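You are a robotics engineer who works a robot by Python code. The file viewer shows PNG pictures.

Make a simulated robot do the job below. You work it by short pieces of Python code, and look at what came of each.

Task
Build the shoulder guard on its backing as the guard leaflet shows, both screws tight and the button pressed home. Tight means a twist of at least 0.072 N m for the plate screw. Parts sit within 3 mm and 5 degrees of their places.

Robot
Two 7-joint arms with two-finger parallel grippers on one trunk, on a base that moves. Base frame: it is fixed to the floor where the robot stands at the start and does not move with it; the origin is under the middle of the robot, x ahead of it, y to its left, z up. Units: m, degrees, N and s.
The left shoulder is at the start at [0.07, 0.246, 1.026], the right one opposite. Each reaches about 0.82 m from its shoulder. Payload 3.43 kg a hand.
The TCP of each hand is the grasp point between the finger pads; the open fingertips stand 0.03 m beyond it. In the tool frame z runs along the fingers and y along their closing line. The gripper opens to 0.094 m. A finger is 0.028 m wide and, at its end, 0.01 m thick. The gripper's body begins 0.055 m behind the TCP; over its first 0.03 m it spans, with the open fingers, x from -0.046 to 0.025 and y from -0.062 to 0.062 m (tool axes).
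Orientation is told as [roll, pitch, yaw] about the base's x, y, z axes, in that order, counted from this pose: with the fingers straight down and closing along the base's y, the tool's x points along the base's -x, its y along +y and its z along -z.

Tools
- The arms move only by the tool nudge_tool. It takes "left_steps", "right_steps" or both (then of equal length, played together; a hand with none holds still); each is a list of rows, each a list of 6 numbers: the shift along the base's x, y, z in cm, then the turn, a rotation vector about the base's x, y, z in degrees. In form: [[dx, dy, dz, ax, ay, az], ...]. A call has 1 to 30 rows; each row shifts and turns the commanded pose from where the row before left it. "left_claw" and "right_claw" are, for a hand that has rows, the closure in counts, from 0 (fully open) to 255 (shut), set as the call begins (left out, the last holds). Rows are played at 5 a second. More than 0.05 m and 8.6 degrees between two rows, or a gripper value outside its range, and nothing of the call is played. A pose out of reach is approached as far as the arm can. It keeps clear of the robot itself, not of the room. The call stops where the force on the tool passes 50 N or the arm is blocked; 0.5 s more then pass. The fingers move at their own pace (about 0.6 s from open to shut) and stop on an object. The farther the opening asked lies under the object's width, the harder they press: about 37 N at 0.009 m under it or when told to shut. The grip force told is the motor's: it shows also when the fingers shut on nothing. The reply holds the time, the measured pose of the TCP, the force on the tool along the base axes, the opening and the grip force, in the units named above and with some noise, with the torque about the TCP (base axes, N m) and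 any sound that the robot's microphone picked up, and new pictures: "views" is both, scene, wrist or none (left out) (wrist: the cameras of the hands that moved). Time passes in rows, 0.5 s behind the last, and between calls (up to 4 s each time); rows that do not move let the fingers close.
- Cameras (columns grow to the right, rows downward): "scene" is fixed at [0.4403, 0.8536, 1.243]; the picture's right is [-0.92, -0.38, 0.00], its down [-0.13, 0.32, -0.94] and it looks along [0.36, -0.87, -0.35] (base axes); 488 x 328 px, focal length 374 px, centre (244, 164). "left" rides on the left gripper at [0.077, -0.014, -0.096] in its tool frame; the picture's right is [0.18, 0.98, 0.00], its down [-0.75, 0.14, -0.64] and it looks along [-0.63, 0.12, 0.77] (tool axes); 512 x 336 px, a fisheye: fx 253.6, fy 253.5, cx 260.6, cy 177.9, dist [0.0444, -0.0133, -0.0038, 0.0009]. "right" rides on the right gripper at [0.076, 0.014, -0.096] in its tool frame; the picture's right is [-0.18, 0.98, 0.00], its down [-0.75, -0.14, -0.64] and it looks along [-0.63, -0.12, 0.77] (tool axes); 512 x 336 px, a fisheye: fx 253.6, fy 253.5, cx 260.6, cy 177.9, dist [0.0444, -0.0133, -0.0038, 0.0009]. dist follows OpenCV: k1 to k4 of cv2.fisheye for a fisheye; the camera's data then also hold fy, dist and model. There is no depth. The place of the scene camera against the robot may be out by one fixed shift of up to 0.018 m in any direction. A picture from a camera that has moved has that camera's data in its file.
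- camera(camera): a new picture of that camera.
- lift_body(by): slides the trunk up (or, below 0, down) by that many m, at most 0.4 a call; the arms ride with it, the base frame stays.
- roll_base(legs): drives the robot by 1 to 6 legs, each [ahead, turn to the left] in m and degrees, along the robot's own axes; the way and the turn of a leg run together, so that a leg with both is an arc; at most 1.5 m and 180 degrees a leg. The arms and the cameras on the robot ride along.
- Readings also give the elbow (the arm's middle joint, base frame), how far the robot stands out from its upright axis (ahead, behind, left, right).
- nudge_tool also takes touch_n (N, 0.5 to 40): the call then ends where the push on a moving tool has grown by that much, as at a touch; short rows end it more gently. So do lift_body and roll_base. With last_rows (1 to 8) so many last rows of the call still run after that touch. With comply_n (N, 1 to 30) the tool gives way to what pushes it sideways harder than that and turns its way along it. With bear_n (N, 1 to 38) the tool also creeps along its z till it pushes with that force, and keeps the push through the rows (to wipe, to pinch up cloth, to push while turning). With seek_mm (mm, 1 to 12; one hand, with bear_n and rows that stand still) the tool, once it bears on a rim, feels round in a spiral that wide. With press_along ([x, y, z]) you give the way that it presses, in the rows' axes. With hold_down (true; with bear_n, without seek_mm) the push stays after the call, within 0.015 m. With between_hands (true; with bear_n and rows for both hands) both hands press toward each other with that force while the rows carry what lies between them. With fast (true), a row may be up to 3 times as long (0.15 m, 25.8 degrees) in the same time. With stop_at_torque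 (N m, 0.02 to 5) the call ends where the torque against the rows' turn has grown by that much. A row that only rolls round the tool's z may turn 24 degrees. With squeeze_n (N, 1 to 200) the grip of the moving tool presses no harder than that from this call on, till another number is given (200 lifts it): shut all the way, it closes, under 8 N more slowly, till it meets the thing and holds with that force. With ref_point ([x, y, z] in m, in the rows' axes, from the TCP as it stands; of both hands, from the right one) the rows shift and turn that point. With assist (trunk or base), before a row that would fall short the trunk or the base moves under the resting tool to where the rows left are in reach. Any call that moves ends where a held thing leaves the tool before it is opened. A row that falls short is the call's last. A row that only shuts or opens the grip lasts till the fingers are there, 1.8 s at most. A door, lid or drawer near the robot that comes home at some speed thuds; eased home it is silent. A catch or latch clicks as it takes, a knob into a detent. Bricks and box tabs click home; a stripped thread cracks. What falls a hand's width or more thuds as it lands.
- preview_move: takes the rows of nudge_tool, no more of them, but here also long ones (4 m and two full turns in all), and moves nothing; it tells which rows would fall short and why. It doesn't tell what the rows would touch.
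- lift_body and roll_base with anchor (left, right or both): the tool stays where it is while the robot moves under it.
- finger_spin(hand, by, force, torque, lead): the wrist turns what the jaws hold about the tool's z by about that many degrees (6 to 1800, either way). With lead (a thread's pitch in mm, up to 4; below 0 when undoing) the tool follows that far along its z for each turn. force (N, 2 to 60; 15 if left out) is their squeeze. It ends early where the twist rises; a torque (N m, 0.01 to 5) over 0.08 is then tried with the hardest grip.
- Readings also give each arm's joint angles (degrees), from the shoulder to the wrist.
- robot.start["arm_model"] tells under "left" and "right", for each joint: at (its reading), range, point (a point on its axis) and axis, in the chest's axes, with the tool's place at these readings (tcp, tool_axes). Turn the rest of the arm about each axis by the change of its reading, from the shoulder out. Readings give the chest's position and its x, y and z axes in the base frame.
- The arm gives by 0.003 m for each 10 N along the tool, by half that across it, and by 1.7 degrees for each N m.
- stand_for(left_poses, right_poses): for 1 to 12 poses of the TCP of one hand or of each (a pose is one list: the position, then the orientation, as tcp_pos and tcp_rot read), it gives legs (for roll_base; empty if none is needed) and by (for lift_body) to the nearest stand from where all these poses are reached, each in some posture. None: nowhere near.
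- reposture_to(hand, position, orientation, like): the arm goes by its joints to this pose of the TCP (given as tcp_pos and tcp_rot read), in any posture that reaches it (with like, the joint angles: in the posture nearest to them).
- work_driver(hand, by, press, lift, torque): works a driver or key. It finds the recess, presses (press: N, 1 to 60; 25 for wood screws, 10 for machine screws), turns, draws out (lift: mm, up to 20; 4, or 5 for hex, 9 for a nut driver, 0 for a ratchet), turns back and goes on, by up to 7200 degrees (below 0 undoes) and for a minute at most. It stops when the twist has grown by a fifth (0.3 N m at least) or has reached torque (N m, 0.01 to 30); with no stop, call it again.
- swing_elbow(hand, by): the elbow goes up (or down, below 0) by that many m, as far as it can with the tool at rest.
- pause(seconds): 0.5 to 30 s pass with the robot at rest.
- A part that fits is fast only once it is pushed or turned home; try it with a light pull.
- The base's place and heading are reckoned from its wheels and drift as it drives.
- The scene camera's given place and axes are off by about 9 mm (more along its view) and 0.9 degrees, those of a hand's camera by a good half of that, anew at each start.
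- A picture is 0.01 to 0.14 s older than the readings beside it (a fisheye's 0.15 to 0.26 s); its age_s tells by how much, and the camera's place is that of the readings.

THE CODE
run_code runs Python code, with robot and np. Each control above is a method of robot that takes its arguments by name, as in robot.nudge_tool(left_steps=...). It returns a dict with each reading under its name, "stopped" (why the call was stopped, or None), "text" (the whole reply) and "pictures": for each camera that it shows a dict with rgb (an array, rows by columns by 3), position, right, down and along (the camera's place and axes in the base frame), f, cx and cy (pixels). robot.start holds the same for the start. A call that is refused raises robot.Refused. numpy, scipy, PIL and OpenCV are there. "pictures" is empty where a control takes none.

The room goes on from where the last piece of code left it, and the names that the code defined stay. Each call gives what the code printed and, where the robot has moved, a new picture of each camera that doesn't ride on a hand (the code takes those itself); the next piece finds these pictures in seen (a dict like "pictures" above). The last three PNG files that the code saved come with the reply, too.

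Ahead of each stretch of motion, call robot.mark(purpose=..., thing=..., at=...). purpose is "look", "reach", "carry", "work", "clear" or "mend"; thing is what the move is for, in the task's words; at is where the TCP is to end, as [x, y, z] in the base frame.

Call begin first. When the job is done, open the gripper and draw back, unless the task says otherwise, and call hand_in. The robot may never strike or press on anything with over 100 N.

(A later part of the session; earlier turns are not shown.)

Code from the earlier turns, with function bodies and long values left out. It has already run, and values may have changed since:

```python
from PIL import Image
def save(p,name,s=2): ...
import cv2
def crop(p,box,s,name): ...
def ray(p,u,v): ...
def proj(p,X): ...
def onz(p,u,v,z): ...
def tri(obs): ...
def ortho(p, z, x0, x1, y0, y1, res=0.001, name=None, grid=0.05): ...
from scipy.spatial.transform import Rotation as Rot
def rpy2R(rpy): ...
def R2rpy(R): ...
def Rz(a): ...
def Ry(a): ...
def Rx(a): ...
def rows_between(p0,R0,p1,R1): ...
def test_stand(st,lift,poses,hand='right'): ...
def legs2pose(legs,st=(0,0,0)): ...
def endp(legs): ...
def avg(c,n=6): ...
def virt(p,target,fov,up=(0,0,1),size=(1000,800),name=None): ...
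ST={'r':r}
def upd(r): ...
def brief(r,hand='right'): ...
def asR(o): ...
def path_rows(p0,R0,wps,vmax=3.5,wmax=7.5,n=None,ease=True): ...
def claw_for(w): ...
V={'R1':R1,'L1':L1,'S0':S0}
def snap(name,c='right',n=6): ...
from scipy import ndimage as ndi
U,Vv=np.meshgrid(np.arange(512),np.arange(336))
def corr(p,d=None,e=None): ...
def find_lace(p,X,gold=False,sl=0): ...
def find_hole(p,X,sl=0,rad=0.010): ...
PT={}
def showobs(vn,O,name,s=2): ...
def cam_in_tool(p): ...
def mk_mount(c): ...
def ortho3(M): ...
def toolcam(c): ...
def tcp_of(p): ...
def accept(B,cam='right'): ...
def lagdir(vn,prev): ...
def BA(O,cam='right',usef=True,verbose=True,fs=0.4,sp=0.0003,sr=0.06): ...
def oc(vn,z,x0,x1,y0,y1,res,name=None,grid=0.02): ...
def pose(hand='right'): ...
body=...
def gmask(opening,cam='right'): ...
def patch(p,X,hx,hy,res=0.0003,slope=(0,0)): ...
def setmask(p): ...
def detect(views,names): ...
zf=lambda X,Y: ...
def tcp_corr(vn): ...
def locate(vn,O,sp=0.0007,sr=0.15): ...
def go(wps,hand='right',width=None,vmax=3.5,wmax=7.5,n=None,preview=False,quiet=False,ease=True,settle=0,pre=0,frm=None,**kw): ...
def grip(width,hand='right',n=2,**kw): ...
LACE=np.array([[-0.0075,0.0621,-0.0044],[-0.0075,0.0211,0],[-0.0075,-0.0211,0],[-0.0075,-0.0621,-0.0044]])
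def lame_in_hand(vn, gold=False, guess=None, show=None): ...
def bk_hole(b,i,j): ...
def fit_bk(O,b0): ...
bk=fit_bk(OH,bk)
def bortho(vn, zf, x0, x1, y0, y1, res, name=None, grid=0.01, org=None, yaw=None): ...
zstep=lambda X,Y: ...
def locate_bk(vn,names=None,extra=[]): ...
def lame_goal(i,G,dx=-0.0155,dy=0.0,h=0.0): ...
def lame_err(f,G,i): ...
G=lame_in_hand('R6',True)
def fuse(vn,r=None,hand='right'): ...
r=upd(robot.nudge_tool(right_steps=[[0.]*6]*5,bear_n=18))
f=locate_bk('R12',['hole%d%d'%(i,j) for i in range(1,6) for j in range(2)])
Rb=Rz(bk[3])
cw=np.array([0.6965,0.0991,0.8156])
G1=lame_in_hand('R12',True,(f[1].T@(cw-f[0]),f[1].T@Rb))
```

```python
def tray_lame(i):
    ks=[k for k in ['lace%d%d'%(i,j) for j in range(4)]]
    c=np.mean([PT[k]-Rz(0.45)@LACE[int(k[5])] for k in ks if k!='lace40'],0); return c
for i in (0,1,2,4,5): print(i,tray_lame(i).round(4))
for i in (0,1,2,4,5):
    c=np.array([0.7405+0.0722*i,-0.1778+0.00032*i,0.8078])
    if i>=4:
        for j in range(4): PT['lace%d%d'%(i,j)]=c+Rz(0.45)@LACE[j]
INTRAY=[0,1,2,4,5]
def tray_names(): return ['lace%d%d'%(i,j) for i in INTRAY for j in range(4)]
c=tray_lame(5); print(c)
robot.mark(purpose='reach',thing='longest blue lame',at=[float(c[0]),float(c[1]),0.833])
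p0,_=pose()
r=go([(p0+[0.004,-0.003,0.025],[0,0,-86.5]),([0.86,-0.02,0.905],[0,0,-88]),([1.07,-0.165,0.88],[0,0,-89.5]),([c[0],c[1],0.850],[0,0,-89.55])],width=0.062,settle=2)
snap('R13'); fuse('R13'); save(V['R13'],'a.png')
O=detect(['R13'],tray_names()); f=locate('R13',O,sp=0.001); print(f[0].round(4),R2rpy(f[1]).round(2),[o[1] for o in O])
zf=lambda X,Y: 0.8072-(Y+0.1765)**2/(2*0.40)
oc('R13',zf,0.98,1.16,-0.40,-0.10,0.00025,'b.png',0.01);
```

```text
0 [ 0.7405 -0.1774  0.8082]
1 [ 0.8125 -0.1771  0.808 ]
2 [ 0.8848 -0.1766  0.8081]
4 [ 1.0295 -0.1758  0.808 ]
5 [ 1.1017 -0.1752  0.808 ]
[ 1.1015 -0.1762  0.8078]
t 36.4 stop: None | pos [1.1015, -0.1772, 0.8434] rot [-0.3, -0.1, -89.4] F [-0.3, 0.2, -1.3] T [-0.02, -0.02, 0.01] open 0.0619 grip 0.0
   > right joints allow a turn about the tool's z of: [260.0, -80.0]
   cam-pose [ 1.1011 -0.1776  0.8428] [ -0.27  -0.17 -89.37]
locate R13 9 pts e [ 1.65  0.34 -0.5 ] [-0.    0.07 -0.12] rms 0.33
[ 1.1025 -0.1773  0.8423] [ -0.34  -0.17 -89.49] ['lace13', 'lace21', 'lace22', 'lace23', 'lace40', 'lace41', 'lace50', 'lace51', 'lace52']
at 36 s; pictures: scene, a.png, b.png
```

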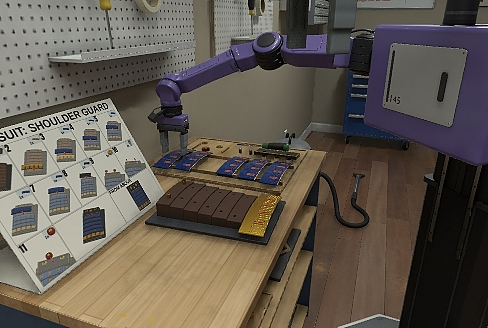

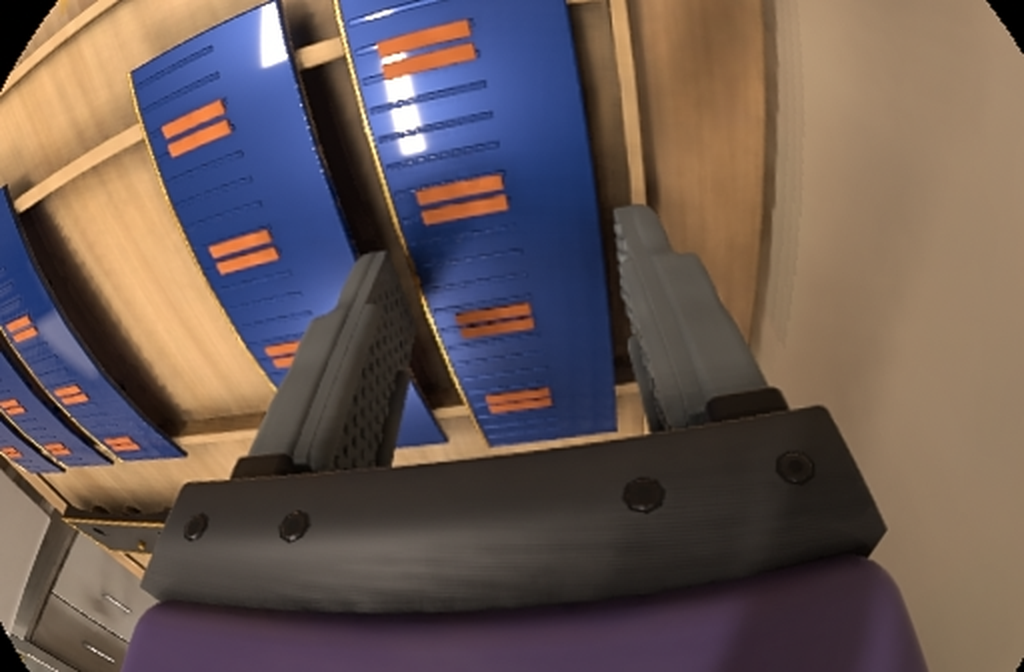

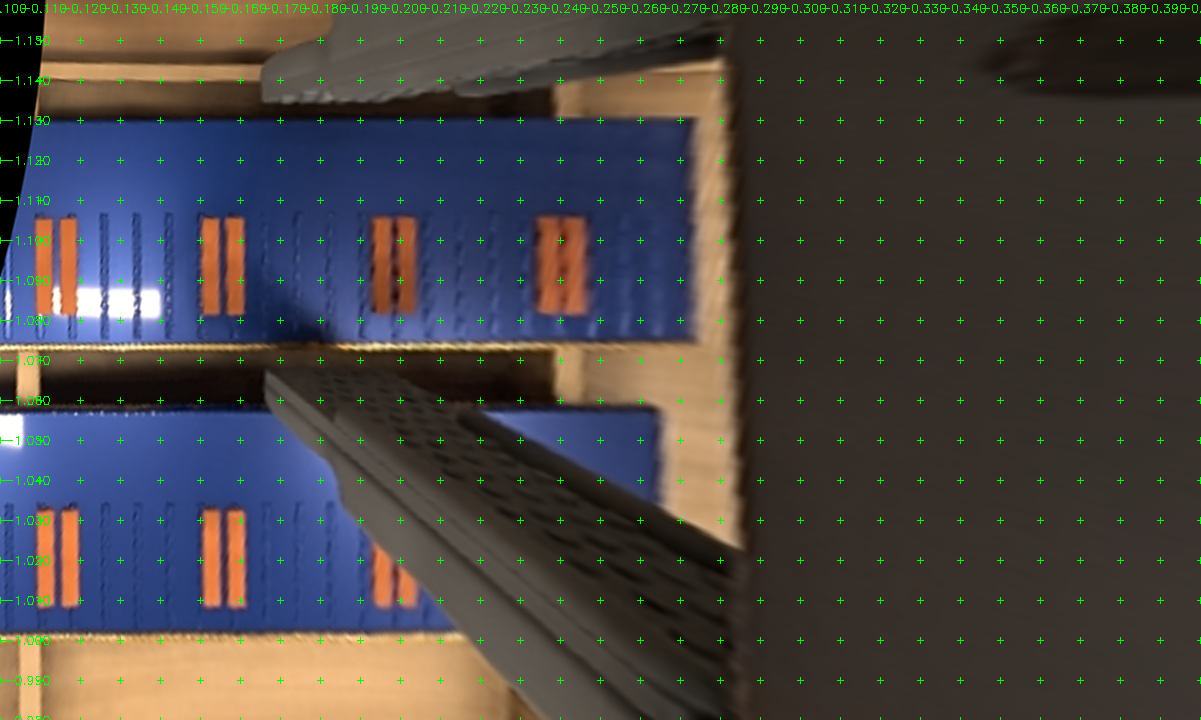

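```python
def cmd_offset(hand='right'):
    F=np.array(ST['r'][hand+'_wrist_force'])
    if np.linalg.norm(F)<3: return np.zeros(3)
    return -F*np.array([0.00015,0.00015,0.0003])
def pick_lame(i,f,vn):
    global G
    Gp=lame_in_hand(vn,False,(f[1].T@(tray_lame(i)-f[0]),f[1].T@Rz(0.45)))
    c=f[0]+f[1]@Gp[0]
    assert np.linalg.norm(c-tray_lame(i))<0.004
    c[2]=0.5*(c[2]+0.8079)
    r=go([(c+[0,0,0.0248],[0,0,-89.55])],frm=f,n=3,touch_n=5,quiet=True)
    assert not r['stopped'],r['text']
    r=grip(0.044,n=2); assert 0.053<r['right_opening']<0.058
    INTRAY.remove(i)
    G=(np.array([0,0,0.025]),rpy2R([0,0,-90]).T)
def carry_lame(row,vn):
    global G
    p0,R0=pose(); g,Rg=lame_goal(row,G,dx=-0.016,h=0.016)
    robot.mark(purpose='carry',thing='blue lame for row %d'%(row+1),at=[float(v) for v in lame_goal(row,G,dx=-0.016,h=0.005)[0]])
    d=g-p0; top=max(0.895,g[2]+0.028)
    wps=[(p0+[0.015*d[0],0.015*d[1],0.032],R0),([p0[0]+0.4*d[0],p0[1]+0.4*d[1],top],[0,0,-88]),([g[0]-0.07*d[0],g[1]-0.07*d[1],g[2]+0.024],Rg),(g,Rg)]
    r=go(wps,settle=2)
    snap(vn); fuse(vn); save(V[vn],'a.png')
    G=lame_in_hand(vn,False,G)
    f=locate_all(vn,row); lame_err(f,G,row); return f
PLACED={}
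def locate_all(vn,row):
    p=V[vn]; setmask(p)
    O=[o for o in detect([vn],['hole%d%d'%(i,j) for i in range(row+1,6) for j in range(2)]) if 5.8<o[3]<7.6]
    print([o[1] for o in O])
    return locate(vn,O,sp=0.001)
pick_lame(5,f,'R13')
f=carry_lame(1,'R14')
```

```text
lame in tool: c mm [ 1.21 -0.82 34.36] rot [ 0.1  -0.11 -0.07] laces [0, 1, 2, 3] res [ 0.3  -0.09 -0.3   0.1  -0.46  0.15  0.5  -0.18]
   world [ 1.1014 -0.1762  0.8079] [-0.28  0.44  0.57]
t 38.3 stop: None | pos [1.1003, -0.1754, 0.8331] rot [0.1, 0.1, -89.4] F [-0.8, 0.0, -0.1] T [-0.03, 0.01, 0.03] open 0.0557 grip 37.2
   > right joints allow a turn about the tool's z of: [260.0, -80.0]
t 42.0 stop: None | pos [0.7313, 0.1021, 0.8612] rot [-0.2, 0.2, -86.3] F [-1.1, 0.8, -0.5] T [0.01, -0.02, 0.0] open 0.0557 grip 37.1
   > right joints allow a turn about the tool's z of: [180.0, -160.0]
   cam-pose [0.7319 0.0999 0.861 ] [-4.000e-02  1.900e-01 -8.626e+01]
lame in tool: c mm [2.000e-02 9.000e-02 2.405e+01] rot [ 0.03 -0.08  0.19] laces [0, 1, 2, 3] res [ 0.13 -0.   -0.23 -0.05  0.04  0.18  0.07 -0.13]
   world [0.7317 0.1011 0.837 ] [0.11 0.07 3.55]
['hole20', 'hole30', 'hole40', 'hole41', 'hole50', 'hole51']
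locate R14 6 pts e [ 0.5   2.12 -0.13] [ 0.06 -0.03 -0.04] rms 0.1
lame vs row 1: mm [-16.58   0.84  17.6 ] deg [ 0.17  0.03 -0.34]
at 42 s; pictures: scene, a.png
```

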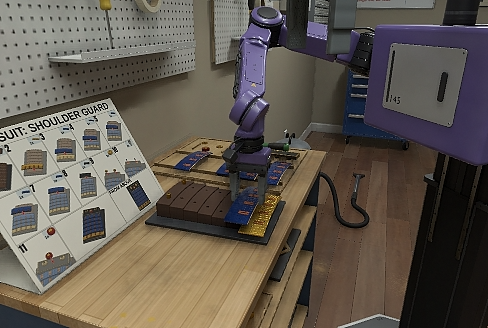

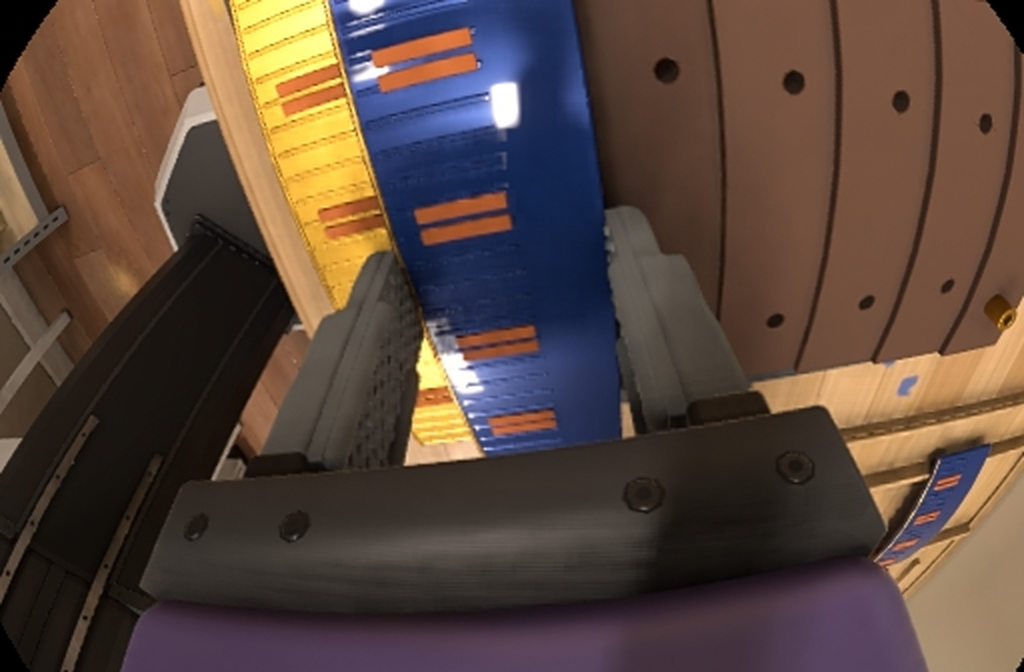

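```python
def lower_lame(row,f,vn,dx=-0.0161):
    hf=0.0032+0.030-G[0][2]-0.0037
    r=go([lame_goal(row,G,dx=dx,h=0.0125),lame_goal(row,G,dx=dx,h=hf-0.0025)],frm=f,n=6,ease=False,touch_n=3.5,quiet=True); 
    print(r['stopped'] and r['stopped'][:60],r['right_tcp_pos'],r['right_wrist_force'],r['right_ft_torque'])
    snap(vn); fuse(vn); f=locate_all(vn,row); d,a=lame_err(f,G,row); print('finger lands at h',round(hf*1e3,1))
    return f,d[2]-hf
def release_lame(row,f,vn):
    robot.mark(purpose='clear',thing='blue lame in row %d'%(row+1),at=[float(v) for v in f[0]])
    r=upd(robot.nudge_tool(right_steps=[[0,0,0.08,0,0,0],[0]*6],right_claw=claw_for(0.062))); brief(r)
    snap(vn); fuse(vn); f=locate_all(vn,row); save(V[vn],'a.png')
    G1=lame_in_hand(vn,False,(G[0]+[0,0,0.005],G[1])); d,a=lame_err(f,G1,row)
    PLACED[row]=(f[0]+f[1]@G1[0],f[1]@G1[1]); return f,d
f,dh=lower_lame(1,f,'R15')
if dh<0.0015: f,d=release_lame(1,f,'R16')
```

```text
stopped in row 6 (right hand): the force on the tool changed [0.7339, 0.0997, 0.8502] [-0.2, 0.4, 0.4] [0.0, -0.03, 0.0]
['hole20', 'hole30', 'hole40', 'hole41', 'hole50', 'hole51']
locate R15 6 pts e [-1.41  1.53  1.03] [-0.03 -0.04  0.  ] rms 0.09
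lame vs row 1: mm [-16.75   0.16   6.18] deg [ 0.17  0.11 -0.38]
finger lands at h 5.4
t 44.6 stop: None | pos [0.7338, 0.0997, 0.8506] rot [-0.1, 0.1, -85.9] F [-0.5, -0.1, 0.0] T [0.01, -0.01, 0.04] open 0.0616 grip 0.0
   > right joints allow a turn about the tool's z of: [180.0, -160.0]
['hole20', 'hole30', 'hole40', 'hole41', 'hole50', 'hole51']
locate R16 6 pts e [-0.96  1.27 -1.09] [ 0.08  0.06 -0.03] rms 0.06
lame in tool: c mm [-0.1   0.27 30.56] rot [ 0.03 -0.15  0.27] laces [0, 1, 2, 3] res [ 0.12 -0.01 -0.16 -0.07 -0.08  0.25  0.14 -0.18]
   world [0.7325 0.1015 0.8198] [0.07 0.26 3.89]
lame vs row 1: mm [-16.66   0.15   0.73] deg [0.07 0.26 0.04]
at 45 s; pictures: scene, a.png
```

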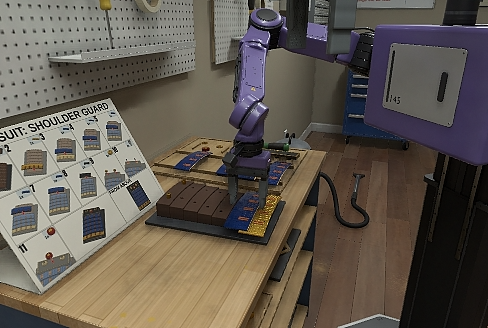

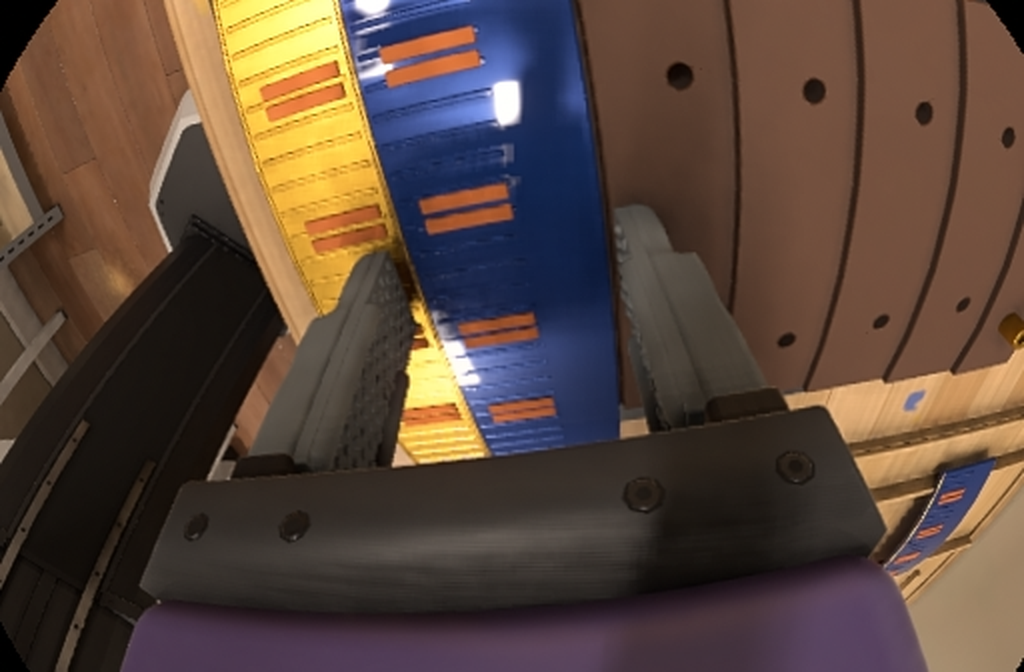

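```python
def reach_lame(i,vn,f,txt):
    c=tray_lame(i); robot.mark(purpose='reach',thing=txt,at=[float(c[0]),float(c[1]),0.833])
    p0,R0=f; g=np.array([c[0],c[1],0.850]); d=g-p0; d[2]=0
    top=max(0.885,p0[2]+0.025)
    r=go([(p0+0.02*d+[0,0,0.018],R0),([*(p0+0.35*d)[:2],top],[0,0,-87.5]),([*(p0+0.9*d)[:2],0.868],[0,0,-89.5]),(g,[0,0,-89.55])],width=0.062,settle=2,frm=f)
    snap(vn); fuse(vn)
    O=detect([vn],tray_names()); f=locate(vn,O,sp=0.001); print(f[0].round(4),R2rpy(f[1]).round(2),[o[1] for o in O])
    return f
def lame_len(vn,i):
    c=tray_lame(i); q=corr(V[vn]); ys=np.arange(0.07,0.11,0.0002); out=[]
    for xx in (-0.015,0,0.015):
        W=np.array([c+Rz(0.45)@[xx,-y,-0.0006-y*y/0.8] for y in ys]); uv=proj(q,W).astype(np.float32)
        im=cv2.remap(V[vn]['rgbf'].astype(np.float32),uv[None,:,0],uv[None,:,1],cv2.INTER_LINEAR)[0]
        s=im[:,2]-im[:,0]; k=np.where(s<0.5*(s[:20].mean()+s.min()))[0]; out.append(2*ys[k[0]] if len(k) else np.nan)
    print('length mm',np.round(np.array(out)*1e3,1)); return np.nanmedian(out)
f=reach_lame(0,'R17',f,'184 mm blue lame'); Ln=lame_len('R17',0); save(V['R17'],'b.png')
assert abs(Ln-0.185)<0.004
pick_lame(0,f,'R17')
f=carry_lame(2,'R18')
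```

```text
t 47.2 stop: None | pos [0.7418, -0.1787, 0.8486] rot [0.2, -0.1, -89.6] F [-0.5, 0.4, 0.7] T [0.01, 0.03, 0.0] open 0.0616 grip 0.0
   > right joints allow a turn about the tool's z of: [260.0, -130.0]
   cam-pose [ 0.742  -0.1786  0.8492] [ 6.000e-02 -8.000e-02 -8.958e+01]
locate R17 8 pts e [-1.31  1.77  1.5 ] [ 0.14 -0.03 -0.03] rms 0.5
[ 0.7407 -0.1766  0.8505] [ 9.000e-02  7.000e-02 -8.961e+01] ['lace00', 'lace01', 'lace02', 'lace03', 'lace11', 'lace21', 'lace22', 'lace23']
length mm [186.8 187.6 185.6]
lame in tool: c mm [-1.11 -0.26 42.66] rot [-0.04 -0.38  0.35] laces [0, 1, 2, 3] res [-0.26 -0.01  0.49 -0.06 -0.16  0.2  -0.09 -0.15]
   world [ 0.7405 -0.1777  0.8078] [-0.31 -0.13  0.05]
t 49.4 stop: None | pos [0.7397, -0.18, 0.8328] rot [0.2, -0.2, -89.6] F [1.1, 0.1, 0.2] T [0.01, 0.03, 0.01] open 0.056 grip 36.7
   > right joints allow a turn about the tool's z of: [260.0, -140.0]
t 52.2 stop: None | pos [0.7676, 0.1055, 0.8639] rot [0.0, 0.0, -86.4] F [-0.1, 0.0, 0.0] T [-0.01, -0.03, 0.0] open 0.056 grip 37.0
   > right joints allow a turn about the tool's z of: [190.0, -160.0]
   cam-pose [0.7683 0.1047 0.8644] [ 3.000e-02 -1.000e-01 -8.636e+01]
lame in tool: c mm [ 2.99  0.17 23.25] rot [ 0.04  0.02 -0.13] laces [0, 1, 2, 3] res [ 0.11  0.03 -0.07 -0.11 -0.25  0.23  0.23 -0.14]
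   world [0.768  0.1081 0.8409] [-0.08  0.02  3.77]
['hole30', 'hole40', 'hole50', 'hole51']
locate R18 4 pts e [-0.58  0.92 -0.51] [ 0.03  0.04 -0.01] rms 0.07
lame vs row 2: mm [-17.27   4.89  18.29] deg [-0.05  0.06 -0.09]
at 52 s; pictures: scene, b.png, a.png
```

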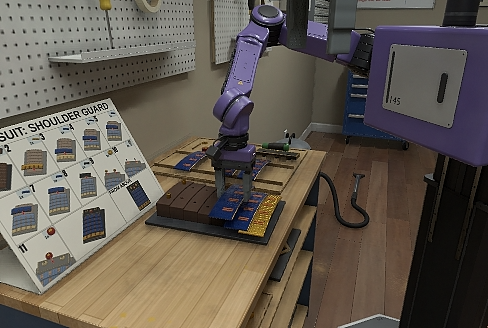

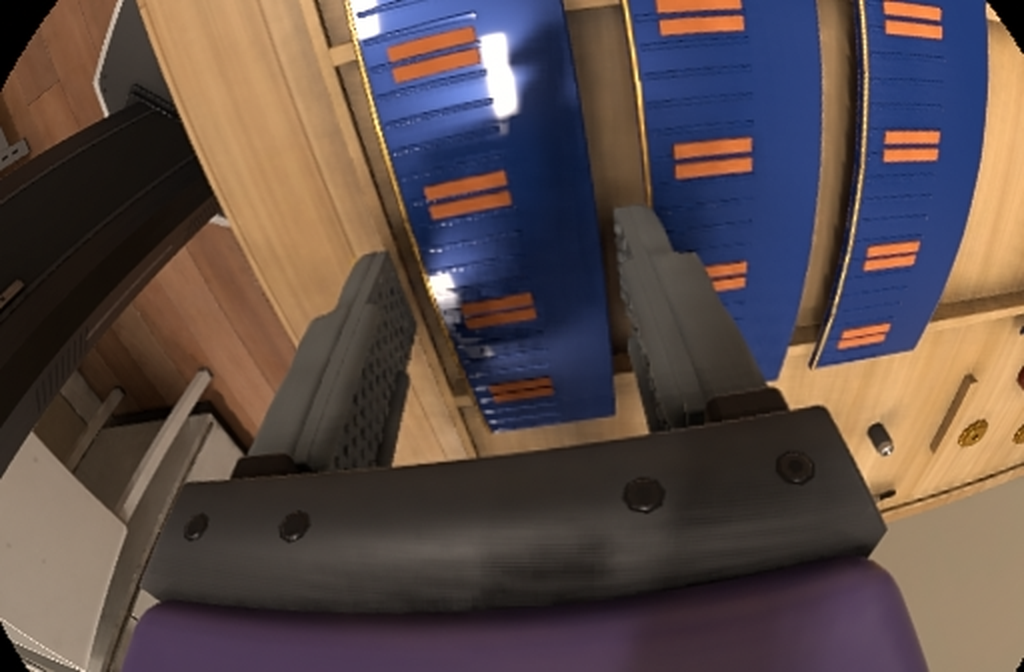

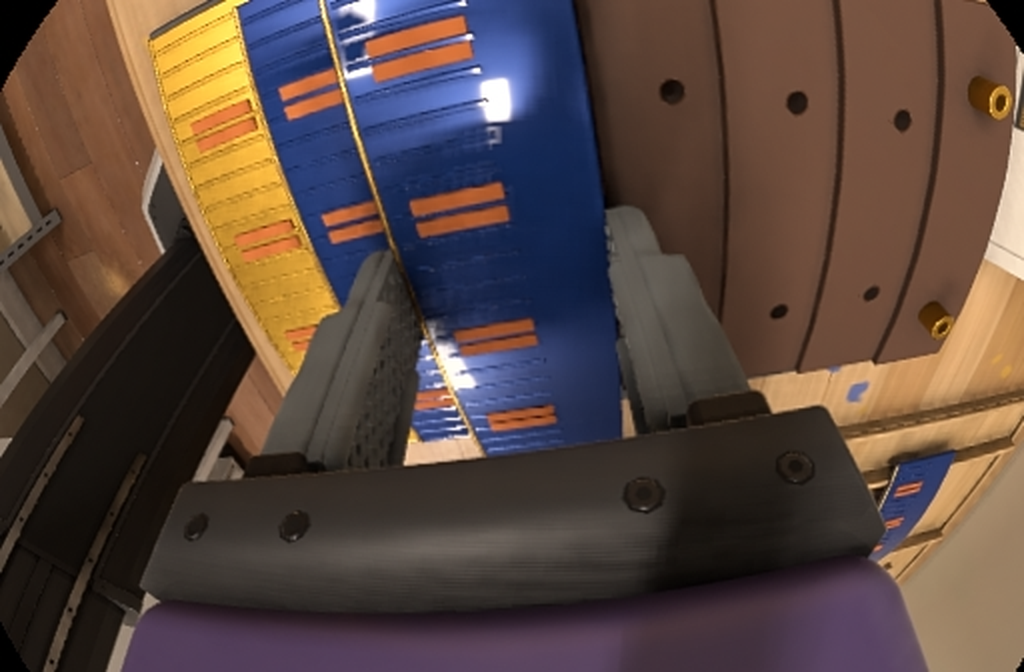

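```python
def gmask(opening,cam='right'):
    m=np.zeros((336,512),np.uint8); cv2.fillPoly(m,[body.round().astype(np.int32)],1); m[np.hypot(U-260.6,Vv-177.9)>288]=1
    q=corr(toolcam(cam)); w=opening/2
    for s in (1,-1):
        for (hx,y0,y1,z0,z1) in [(0.0142,0.0005,0.0108,0.0,0.0303),(0.0145,0,0.0165,-0.05,0.011)]:
            pts=np.array([[x,s*(w+y),z] for x in(-hx,hx) for y in(y0,y1) for z in np.linspace(z0,z1,4)])
            cv2.fillConvexPoly(m,cv2.convexHull(proj(q,pts).round().astype(np.int32)),1)
    return m
del V['R18']['mask']; f=locate_all('R18',2); lame_err(f,G,2)
im=cv2.resize(V['R18']['rgb'],None,fx=2,fy=2); e=cv2.resize(V['R18']['mask'],None,fx=2,fy=2); im[cv2.Canny(e*255,50,100)>0]=(0,255,255); Image.fromarray(im).save('b.png')
r=go([lame_goal(2,G,dx=-0.0161,h=0.012)],frm=f,n=2,ease=False,settle=2)
snap('R19'); fuse('R19'); f=locate_all('R19',2); d,a=lame_err(f,G,2)
```

```text
['hole30', 'hole40', 'hole41', 'hole50', 'hole51']
locate R18 5 pts e [-0.58  0.95 -0.48] [0.01 0.05 0.01] rms 0.09
lame vs row 2: mm [-17.26   4.87  18.35] deg [-0.07  0.07 -0.07]
t 53.1 stop: None | pos [0.7699, 0.099, 0.8574] rot [0.0, 0.0, -86.4] F [-0.5, 0.1, -0.4] T [0.0, 0.06, 0.01] open 0.056 grip 36.8
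   > right joints allow a turn about the tool's z of: [190.0, -160.0]
   cam-pose [0.7702 0.0984 0.8589] [-4.000e-02 -1.200e-01 -8.626e+01]
['hole30', 'hole40', 'hole41', 'hole50', 'hole51']
locate R19 5 pts e [-1.1   2.56 -1.34] [ 0.14  0.09 -0.01] rms 0.09
lame vs row 2: mm [-16.39   0.4   11.78] deg [0.04 0.16 0.01]
at 53 s; pictures: scene, b.png
```

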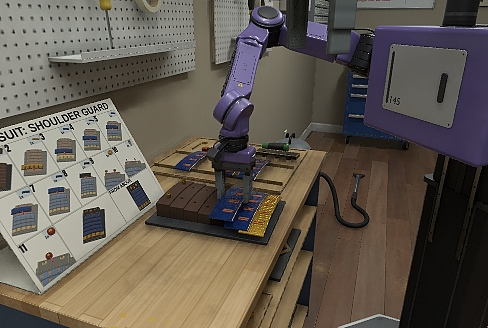

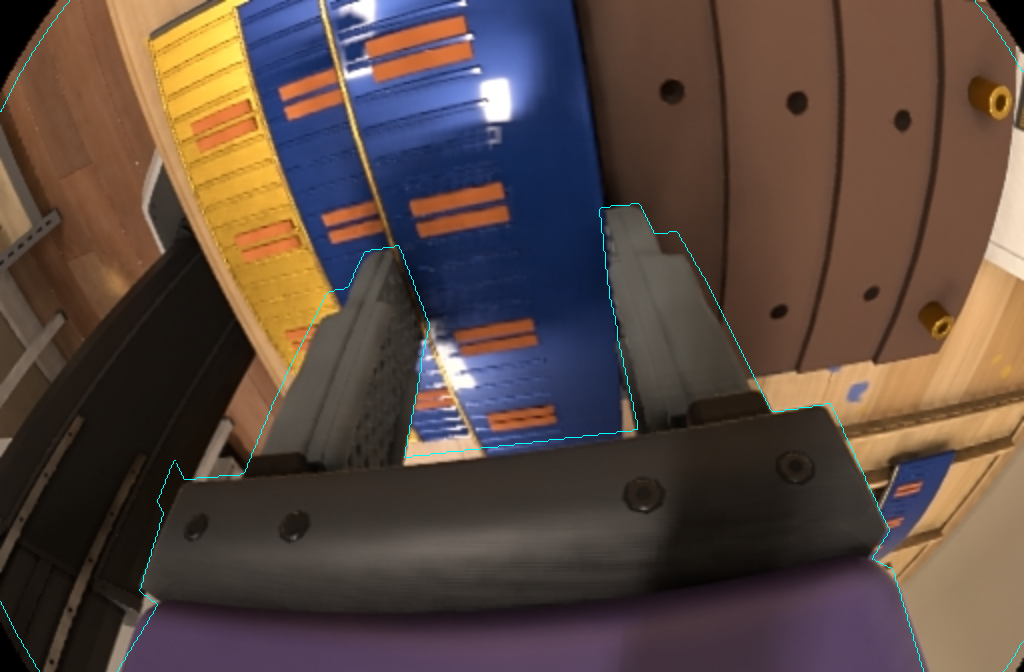

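```python
def lower_lame(row,f,vn,dx=-0.0162):
    hf=0.0032+0.030-G[0][2]-0.0037
    h0=lame_err(f,G,row)[0][2]
    wps=[lame_goal(row,G,dx=dx,h=min(0.0125,h0-0.002)),lame_goal(row,G,dx=dx,h=hf-0.0025)]
    r=go(wps,frm=f,n=6 if h0>0.014 else 4,ease=False,touch_n=3.5,quiet=True); 
    print(r['stopped'] and r['stopped'][:60],r['right_tcp_pos'],r['right_wrist_force'],r['right_ft_torque'])
    snap(vn); fuse(vn); f=locate_all(vn,row); d,a=lame_err(f,G,row); print('finger lands at h',round(hf*1e3,1))
    return f,d[2]-hf
f,dh=lower_lame(2,f,'R20')
if dh<0.0015: f,d=release_lame(2,f,'R21')
```

```text
lame vs row 2: mm [-16.39   0.4   11.78] deg [0.04 0.16 0.01]
stopped in row 4 (right hand): the force on the tool changed [0.7703, 0.0988, 0.8551] [-0.9, 0.8, -0.2] [-0.02, 0.02, 0.07]
['hole30', 'hole40', 'hole41', 'hole50', 'hole51']
locate R20 5 pts e [-1.31  0.74 -0.06] [ 0.02  0.04 -0.11] rms 0.09
lame vs row 2: mm [-1.622e+01 -1.000e-02  7.100e+00] deg [-0.    0.11  0.  ]
finger lands at h 6.2
t 55.2 stop: None | pos [0.7708, 0.1002, 0.8536] rot [0.0, -0.1, -86.3] F [-0.5, -0.2, -0.7] T [0.0, -0.01, -0.03] open 0.0622 grip 0.0
   > right joints allow a turn about the tool's z of: [190.0, -160.0]
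['hole30', 'hole40', 'hole41', 'hole50', 'hole51']
locate R21 5 pts e [-0.55  1.94 -0.53] [0.08 0.03 0.01] rms 0.08
lame in tool: c mm [ 2.55 -1.71 30.14] rot [ 0.04 -0.03 -0.21] laces [0, 1, 2, 3] res [ 0.13 -0.01 -0.15 -0.07 -0.14  0.21  0.18 -0.14]
   world [0.7688 0.1039 0.8223] [-0.08  0.1   3.96]
lame vs row 2: mm [-16.45   0.07  -0.  ] deg [-0.08  0.1   0.1 ]
at 55 s; pictures: scene, a.png
```

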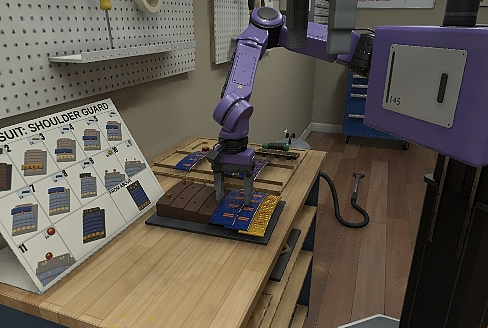

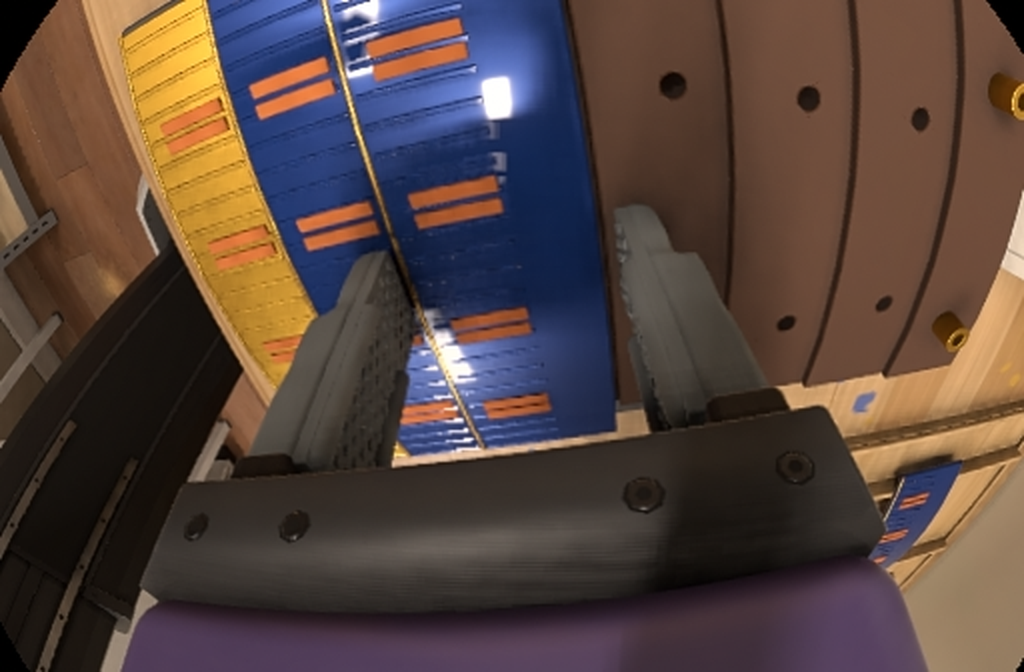

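```python
h=lambda vn,u,v:(corr(V[vn]),u/2-.25,v/2-.25)
X0,e0=tri([h('R18',998,103),h('R1',473,331)]); X1,e1=tri([h('R18',941,326),h('R21',956,340),h('R1',381,296),h('R2',649,305),h('R14',1006,318),h('R7',993,258)])
def tob(X): return (Rz(bk[3]).T@(X-bk[:3])*1e3).round(2)
print(X0,tob(X0),e0); print(X1,tob(X1),e1)
PT['post0']=X0; PT['post1']=X1
def find_ring(p,X,ri=0.0025,ro=0.0052,rad=0.004,ch=1):
    q=corr(p); res=0.0002
    im,m,W=patch(q,X,rad+ro+0.002,rad+ro+0.002,res)
    s=im[...,ch]; n=int((ro+0.0015)/res); a=np.arange(-n,n+1)*res; r=np.hypot(*np.meshgrid(a,a))
    T=np.where(r<ri,-1.0,np.where(r<ro,1.0,np.where(r<ro+0.0015,-0.6,0))).astype(np.float32); T[r<ro+0.0015]-=T[r<ro+0.0015].mean()
    c=cv2.matchTemplate(s,T,cv2.TM_CCORR); i,j=np.unravel_index(c.argmax(),c.shape)
    if min(i,j)==0 or i==c.shape[0]-1 or j==c.shape[1]-1: return None
    di=0.5*(c[i-1,j]-c[i+1,j])/(c[i-1,j]-2*c[i,j]+c[i+1,j]); dj=0.5*(c[i,j-1]-c[i,j+1])/(c[i,j-1]-2*c[i,j]+c[i,j+1])
    if m[i+5:i+2*n-5,j+5:j+2*n-5].mean()>0.03: return None
    Xc=W[i+n,j+n]+[di*res,dj*res,0]
    return proj(q,Xc),c.max()/np.abs(T).sum()
def detect(views,names):
    O=[]
    for vn in views:
        p=V[vn]; setmask(p)
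        for k in names:
            X=PT[k]; uv=proj(corr(p),X); h,w=p['mask'].shape
            if not(3<uv[0]<w-3 and 3<uv[1]<h-3): continue
            if p['mask'][int(uv[1]),int(uv[0])]: continue
            if k.startswith('lace'): 
                o=find_lace(p,X,k[4] in '3A',[-0.17,-0.06,0.06,0.17][int(k[5])])
                if o is not None and not 170<o[1]<290: o=None
            elif k.startswith('post'): o=find_ring(p,X)
            else:
                o=find_hole(p,X,[-0.13,0.13][int(k[5])],rad=0.007)
                if o is not None and not 5.8<o[1]<7.6: o=None
            if o is not None: O.append((vn,k,o[0],o[1]))
    return O
OP=detect(['R1','R2','R7','R14','R15','R18','R19','R20','R21'],['post0','post1'])
for k in ('post0','post1'):
    X,e=tri([(corr(V[o[0]]),*o[2]) for o in OP if o[1]==k]); print(k,X.round(4),tob(X),[(o[0],round(float(o[3]),1)) for o in OP if o[1]==k],e); PT[k]=X
bortho('R18',PT['post0'][2],0.19,0.24,-0.065,0.065,0.0001,'a.png',0.005);
```

```text
[0.91909481 0.15713249 0.84042367] [209.45  43.09  28.28] [array([-0.2,  0. ]), array([0. , 0.1])]
[0.92688785 0.07084628 0.83870799] [211.43 -43.53  26.56] [array([0.1, 0.2]), array([-0. , -0.8]), array([ 0.1, -0. ]), array([-0.1,  0. ]), array([-0. ,  0.2]), array([0. , 0.3])]
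post0 [0.9207 0.1574 0.8398] [211.1   43.26  27.65] [('R1', 12.5), ('R18', 31.1)] [array([0., 0.]), array([-0.1,  0. ])]
post1 [0.9268 0.0708 0.8391] [211.36 -43.57  26.96] [('R1', 13.8), ('R2', 18.7), ('R7', 12.8), ('R14', 10.3), ('R18', 18.4), ('R19', 16.7), ('R20', 14.5), ('R21', 15.8)] [array([ 0. , -0.1]), array([-0.1,  0. ]), array([0., 0.]), array([ 0.2, -0.1]), array([-0.1,  0. ]), array([0. , 0.1]), array([0. , 0.1]), array([ 0. , -0.1])]
at 55 s; pictures: a.png
```

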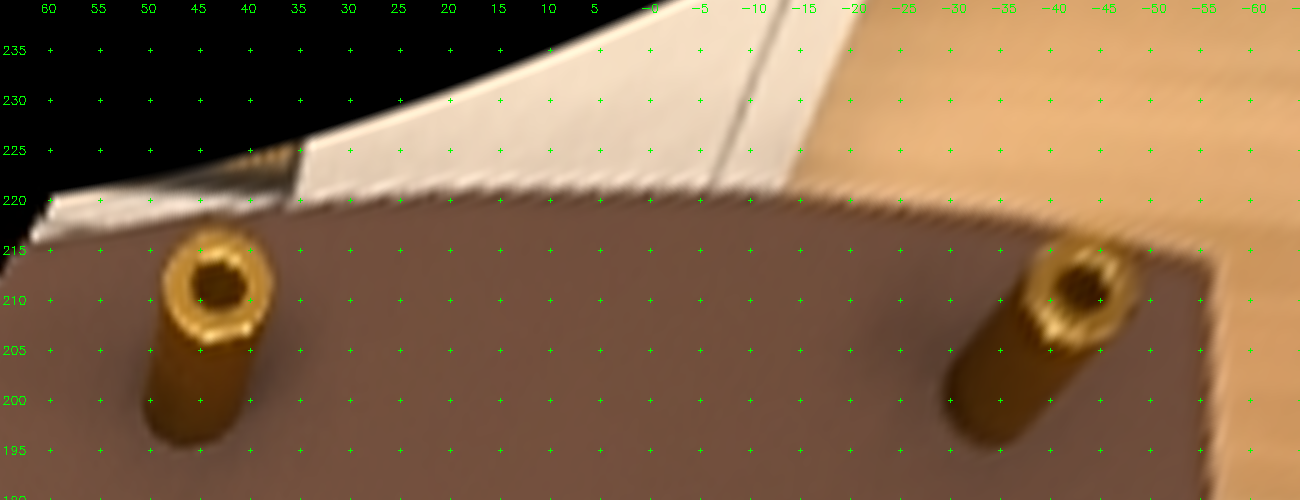

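```python
PT['post0']=np.array(bk[:3])+Rz(bk[3])@np.array([0.2113,0.0434,0.0271]); PT['post1']=np.array(bk[:3])+Rz(bk[3])@np.array([0.2113,-0.0435,0.0271])
def add_placed(row):
    c,R=PLACED[row]; c=c.copy(); c[2]=bk[2]+bk[5]*row+0.0037
    for j in range(4): PT['lace%s%d'%(chr(65+row),j)]=c+Rz(Rot.from_matrix(R).as_euler('xyz',degrees=True)[2])@LACE[j]
add_placed(1); add_placed(2)
def locate_all(vn,row):
    names=['hole%d%d'%(i,j) for i in range(row+1,6) for j in range(2)]+['post0','post1']+['lace%s%d'%(chr(65+i),j) for i in range(1,row-1) for j in range(3)]
    O=detect([vn],names); print([o[1] for o in O])
    return locate(vn,O,sp=0.0013)
def pick_lame(i,f,vn):
    global G
    Gp=lame_in_hand(vn,False,(f[1].T@(tray_lame(i)-f[0]),f[1].T@Rz(0.45)))
    c=f[0]+f[1]@Gp[0]
    assert np.linalg.norm(c-tray_lame(i))<0.004
    c[2]=0.5*(c[2]+0.8079)
    r=go([(c+[0,0,0.0252],[0,0,-89.55])],frm=f,n=3,touch_n=5,quiet=True)
    assert not r['stopped'],r['text']
    r=grip(0.044,n=2); assert 0.053<r['right_opening']<0.058
    INTRAY.remove(i)
    snap(vn+'g'); G=lame_in_hand(vn+'g',False,(np.array([0,0,0.0245]),rpy2R([0,0,-90]).T))
f=reach_lame(4,'R22',f,'176 mm blue lame'); Ln=lame_len('R22',4); save(V['R22'],'b.png')
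assert abs(Ln-0.178)<0.004
pick_lame(4,f,'R22')
f=carry_lame(3,'R23')
```

```text
t 58.3 stop: None | pos [1.0298, -0.1786, 0.8521] rot [0.1, 0.2, -89.5] F [-0.4, -0.3, 0.1] T [-0.02, 0.02, 0.01] open 0.0622 grip 0.1
   > right joints allow a turn about the tool's z of: [240.0, -100.0]
   cam-pose [ 1.0287 -0.1794  0.8514] [-1.000e-02  1.200e-01 -8.948e+01]
locate R22 11 pts e [0.78 1.65 0.48] [ 0.19  0.03 -0.19] rms 0.26
[ 1.0292 -0.1774  0.8517] [-4.000e-02  3.200e-01 -8.967e+01] ['lace11', 'lace12', 'lace13', 'lace20', 'lace21', 'lace22', 'lace23', 'lace40', 'lace41', 'lace42', 'lace43']
length mm [178.4 178.  177.6]
lame in tool: c mm [ 0.77  0.22 43.65] rot [ 0.07 -0.36 -0.19] laces [0, 1, 2, 3] res [ 0.17 -0.12 -0.09  0.14 -0.44  0.17  0.38 -0.23]
   world [ 1.0293 -0.1764  0.808 ] [-0.04  0.1   0.53]
t 60.4 stop: None | pos [1.0298, -0.1765, 0.8321] rot [0.2, -0.2, -89.5] F [0.6, -0.3, 0.3] T [0.03, 0.01, -0.01] open 0.0556 grip 36.8
   > right joints allow a turn about the tool's z of: [240.0, -100.0]
lame in tool: c mm [ 1.36  0.11 23.72] rot [ 0.07  0.02 -0.15] laces [0, 1, 2, 3] res [ 0.12 -0.03  0.05  0.01 -0.57  0.12  0.43 -0.1 ]
   world [ 1.0288 -0.177   0.8088] [-0.28  0.01  0.69]
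t 63.5 stop: None | pos [0.8058, 0.1068, 0.8666] rot [0.0, -0.2, -86.0] F [0.9, -0.2, 0.2] T [0.0, -0.01, 0.01] open 0.0556 grip 36.7
   > right joints allow a turn about the tool's z of: [190.0, -150.0]
   cam-pose [0.8053 0.1064 0.8652] [ 1.200e-01  1.000e-02 -8.603e+01]
lame in tool: c mm [ 1.67  0.14 23.28] rot [0.05 0.15 0.07] laces [0, 1, 2, 3] res [ 0.11  0.04 -0.04 -0.16 -0.35  0.24  0.29 -0.12]
   world [0.8056 0.1083 0.8426] [ 0.16 -0.07  3.9 ]
['hole40', 'hole50', 'hole51', 'post0', 'post1', 'laceB0', 'laceB1']
locate R23 7 pts e [0.19 1.38 2.89] [0.06 0.22 0.02] rms 0.39
lame vs row 3: mm [-15.95   3.35  19.16] deg [0.24 0.14 0.07]
at 64 s; pictures: scene, b.png, a.png
```

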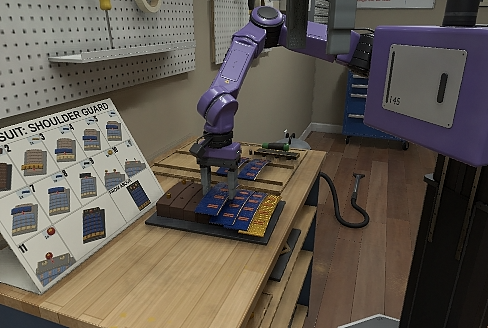

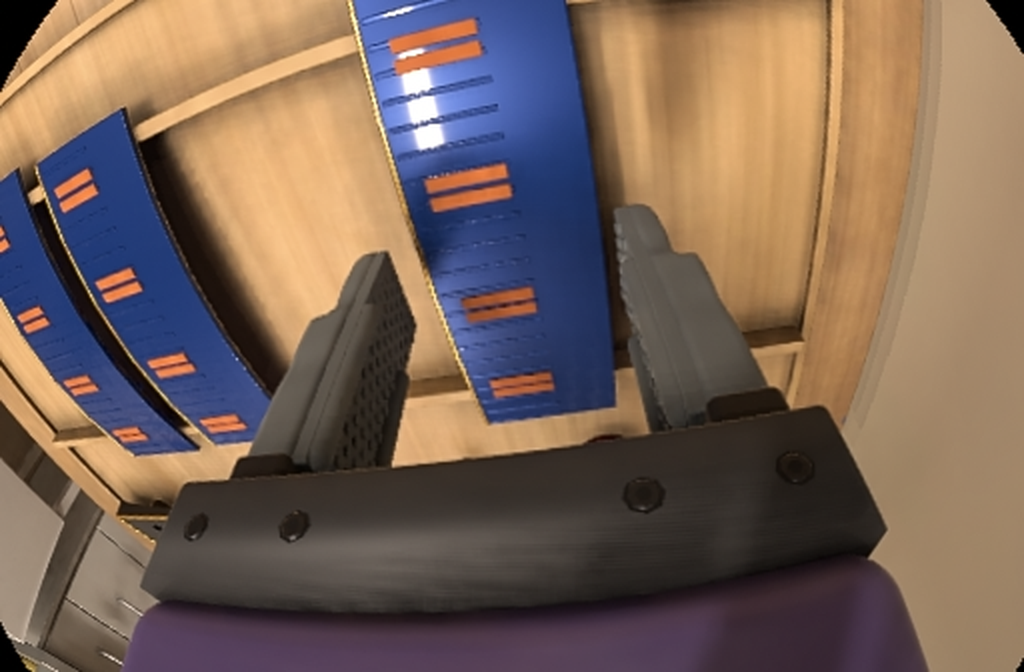

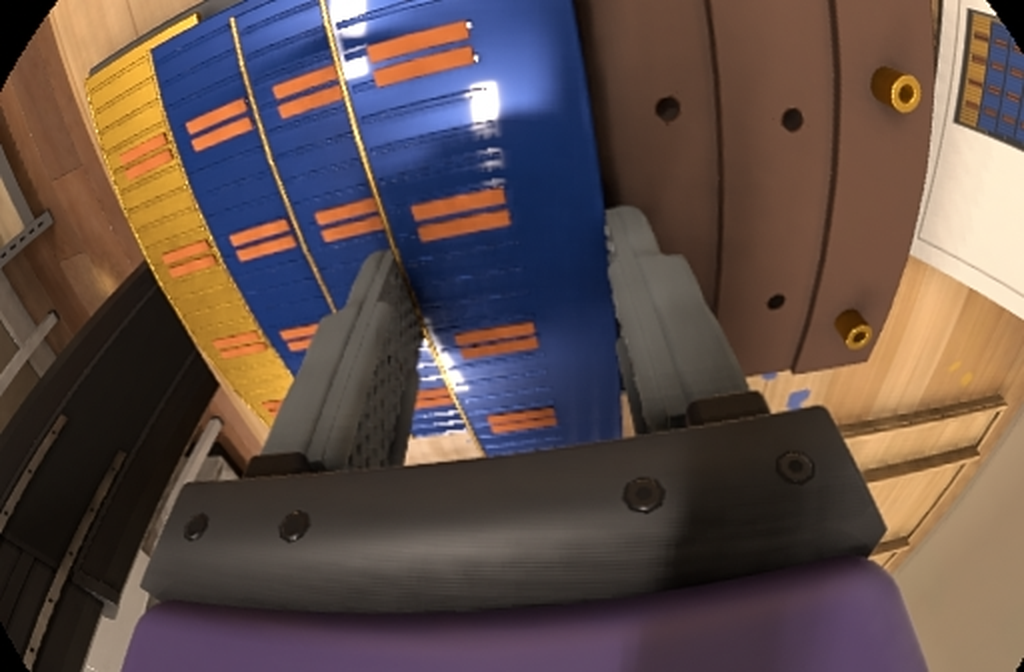

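```python
names=['hole40','hole50','hole51','post0','post1','laceB0','laceB1']
O=detect(['R23'],names)
for o in O: print(o[1],(proj(corr(V['R23']),PT[o[1]])-o[2]).round(2),o[3])
f=locate('R23',[o for o in O if not o[1].startswith('lace')],sp=0.0013); lame_err(f,G,3)
for o in O: print(o[1],(proj(corr(V['R23']),PT[o[1]])-o[2]).round(2),o[3])
# where do the laces of row 1 lie when triangulated from all views that show them?
OL=detect(['R16','R18','R19','R20','R21','R23'],['laceB0','laceB1'])
for o in OL: print(o[0],o[1],(proj(corr(V[o[0]]),PT[o[1]])-o[2]).round(2),round(o[3]))
```

```text
hole40 [0.81 0.39] 6.702248
hole50 [0.1  0.31] 6.832558
hole51 [ 0.34 -0.16] 6.6547446
post0 [-0.6  -0.07] 33.323025
post1 [ 0.04 -0.27] 23.295698
laceB0 [-0.21  0.16] 256.66318
laceB1 [-0.51 -0.35] 258.88654
locate R23 5 pts e [0.36 1.1  1.21] [-0.08 -0.02  0.07] rms 0.18
lame vs row 3: mm [-15.26   2.73  17.63] deg [ 0.08 -0.09  0.12]
hole40 [0.12 0.03] 6.702248
hole50 [ 0.02 -0.01] 6.832558
hole51 [0.04 0.2 ] 6.6547446
post0 [-0.15 -0.47] 33.323025
post1 [-0.01  0.12] 23.295698
laceB0 [-3.08  0.39] 256.66318
laceB1 [-2.99  0.31] 258.88654
R16 laceB0 [ 0.42 -0.21] 213
R16 laceB1 [-0.03 -0.66] 221
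R18 laceB0 [ 0.93 -0.93] 205
R18 laceB1 [ 1.15 -0.9 ] 204
R19 laceB0 [-1.37 -0.36] 231
R19 laceB1 [-1.03 -0.65] 229
R20 laceB0 [-2.82  0.17] 246
R20 laceB1 [-2.29 -0.32] 240
R21 laceB0 [-0.61 -0.39] 215
R21 laceB1 [-0.58 -0.46] 219
R23 laceB0 [-3.16  0.39] 250
R23 laceB1 [-3.05  0.33] 254
at 64 s; pictures: none, as the robot has not moved
```

```python
def find_lace(p,X,gold=False,sl=0):
    q=corr(p); X=np.array(X,float)
    for it in range(4):
        im,m,W=patch(q,X,0.018 if it==0 else (0.015 if it==1 else 0.0135),0.013 if it==0 else 0.008,slope=(0,sl))
        if gold: s=(im[...,0]-im[...,1])/(im[...,0]+im[...,1]+1)
        else: s=(im[...,0]-im[...,1])-0.6*np.clip(im[...,1]-im[...,2]-45,0,None)
        lo=np.percentile(s,20); hi=np.percentile(s,95)
        w=np.clip((s-lo)/(hi-lo+1e-9)*3.3-1.15,0,1)*(m==0)
        lab,n=ndi.label(ndi.binary_closing(np.pad(w>0.3,6),np.ones((1,11)))[6:-6,6:-6])
        if n==0: return None
        k=1+np.argmax(ndi.sum(w,lab,range(1,n+1))); mk=ndi.binary_dilation(lab==k,iterations=2)
        w=w*mk; X=(W*w[...,None]).sum((0,1))/w.sum()
    area=w.sum()*0.09
    if (m[ndi.binary_dilation(mk,iterations=2)]>0).any(): return None
    return proj(q,X),area
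OL=detect(['R16','R20','R21','R23'],['laceB0','laceB1'])
for o in OL: print(o[0],o[1],(proj(corr(V[o[0]]),PT[o[1]])-o[2]).round(2),round(o[3]))
f=locate_all('R23',3); G=lame_in_hand('R23',False,G); lame_err(f,G,3)
```

```text
R16 laceB0 [ 0.08 -0.24] 209
R16 laceB1 [-0.14 -0.63] 210
R20 laceB0 [-0.26 -0.64] 214
R20 laceB1 [ 0.17 -0.82] 206
R21 laceB0 [-0.6  -0.44] 214
R21 laceB1 [-0.12 -0.52] 206
R23 laceB0 [-1.11 -0.32] 217
R23 laceB1 [-1.16 -0.19] 221
['hole40', 'hole50', 'hole51', 'post0', 'post1', 'laceB0', 'laceB1']
locate R23 7 pts e [0.38 1.36 1.77] [-0.05  0.06 -0.02] rms 0.2
lame in tool: c mm [1.630e+00 1.000e-02 2.326e+01] rot [0.11 0.15 0.22] laces [0, 1, 2, 3] res [ 0.29 -0.02 -0.2  -0.04 -0.66  0.24  0.62 -0.17]
   world [0.8055 0.1093 0.8437] [0.12 0.06 3.73]
lame vs row 3: mm [-15.64   3.03  18.18] deg [ 0.12  0.06 -0.12]
at 64 s; pictures: none, as the robot has not moved
```

```python
def place_lame(row,f,tag):
    d,a=lame_err(f,G,row)
    if np.hypot(d[0]+0.0163,d[1])>0.0013:
        r=go([lame_goal(row,G,dx=-0.0163,h=0.012)],frm=f,n=2,ease=False,settle=2,quiet=True)
        snap(tag+'a'); fuse(tag+'a'); f=locate_all(tag+'a',row)
    f,dh=lower_lame(row,f,tag+'b')
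    if dh<0.0015:
        f,d=release_lame(row,f,tag+'c'); add_placed(row); return f,d
    print('NOT RELEASED'); return f,None
f,d=place_lame(3,f,'R24')
```

```text
lame vs row 3: mm [-15.64   3.03  18.18] deg [ 0.12  0.06 -0.12]
['hole40', 'hole50', 'hole51', 'post0', 'post1', 'laceB0', 'laceB1']
locate R24a 7 pts e [-0.66  2.38  0.53] [0.01 0.11 0.01] rms 0.18
lame vs row 3: mm [-16.51   1.01  11.29] deg [ 0.16  0.12 -0.23]
stopped in row 4 (right hand): the force on the tool changed [0.806, 0.1026, 0.8584] [-1.1, 2.3, -1.2] [0.13, 0.03, 0.03]
['hole40', 'hole50', 'hole51', 'post0', 'post1', 'laceB0', 'laceB1']
locate R24b 7 pts e [ 0.24  1.29 -1.94] [-0.02  0.01 -0.  ] rms 0.16
lame vs row 3: mm [-16.52  -0.09   7.85] deg [ 0.35  0.02 -0.1 ]
finger lands at h 6.2
NOT RELEASED
at 66 s; pictures: scene
```

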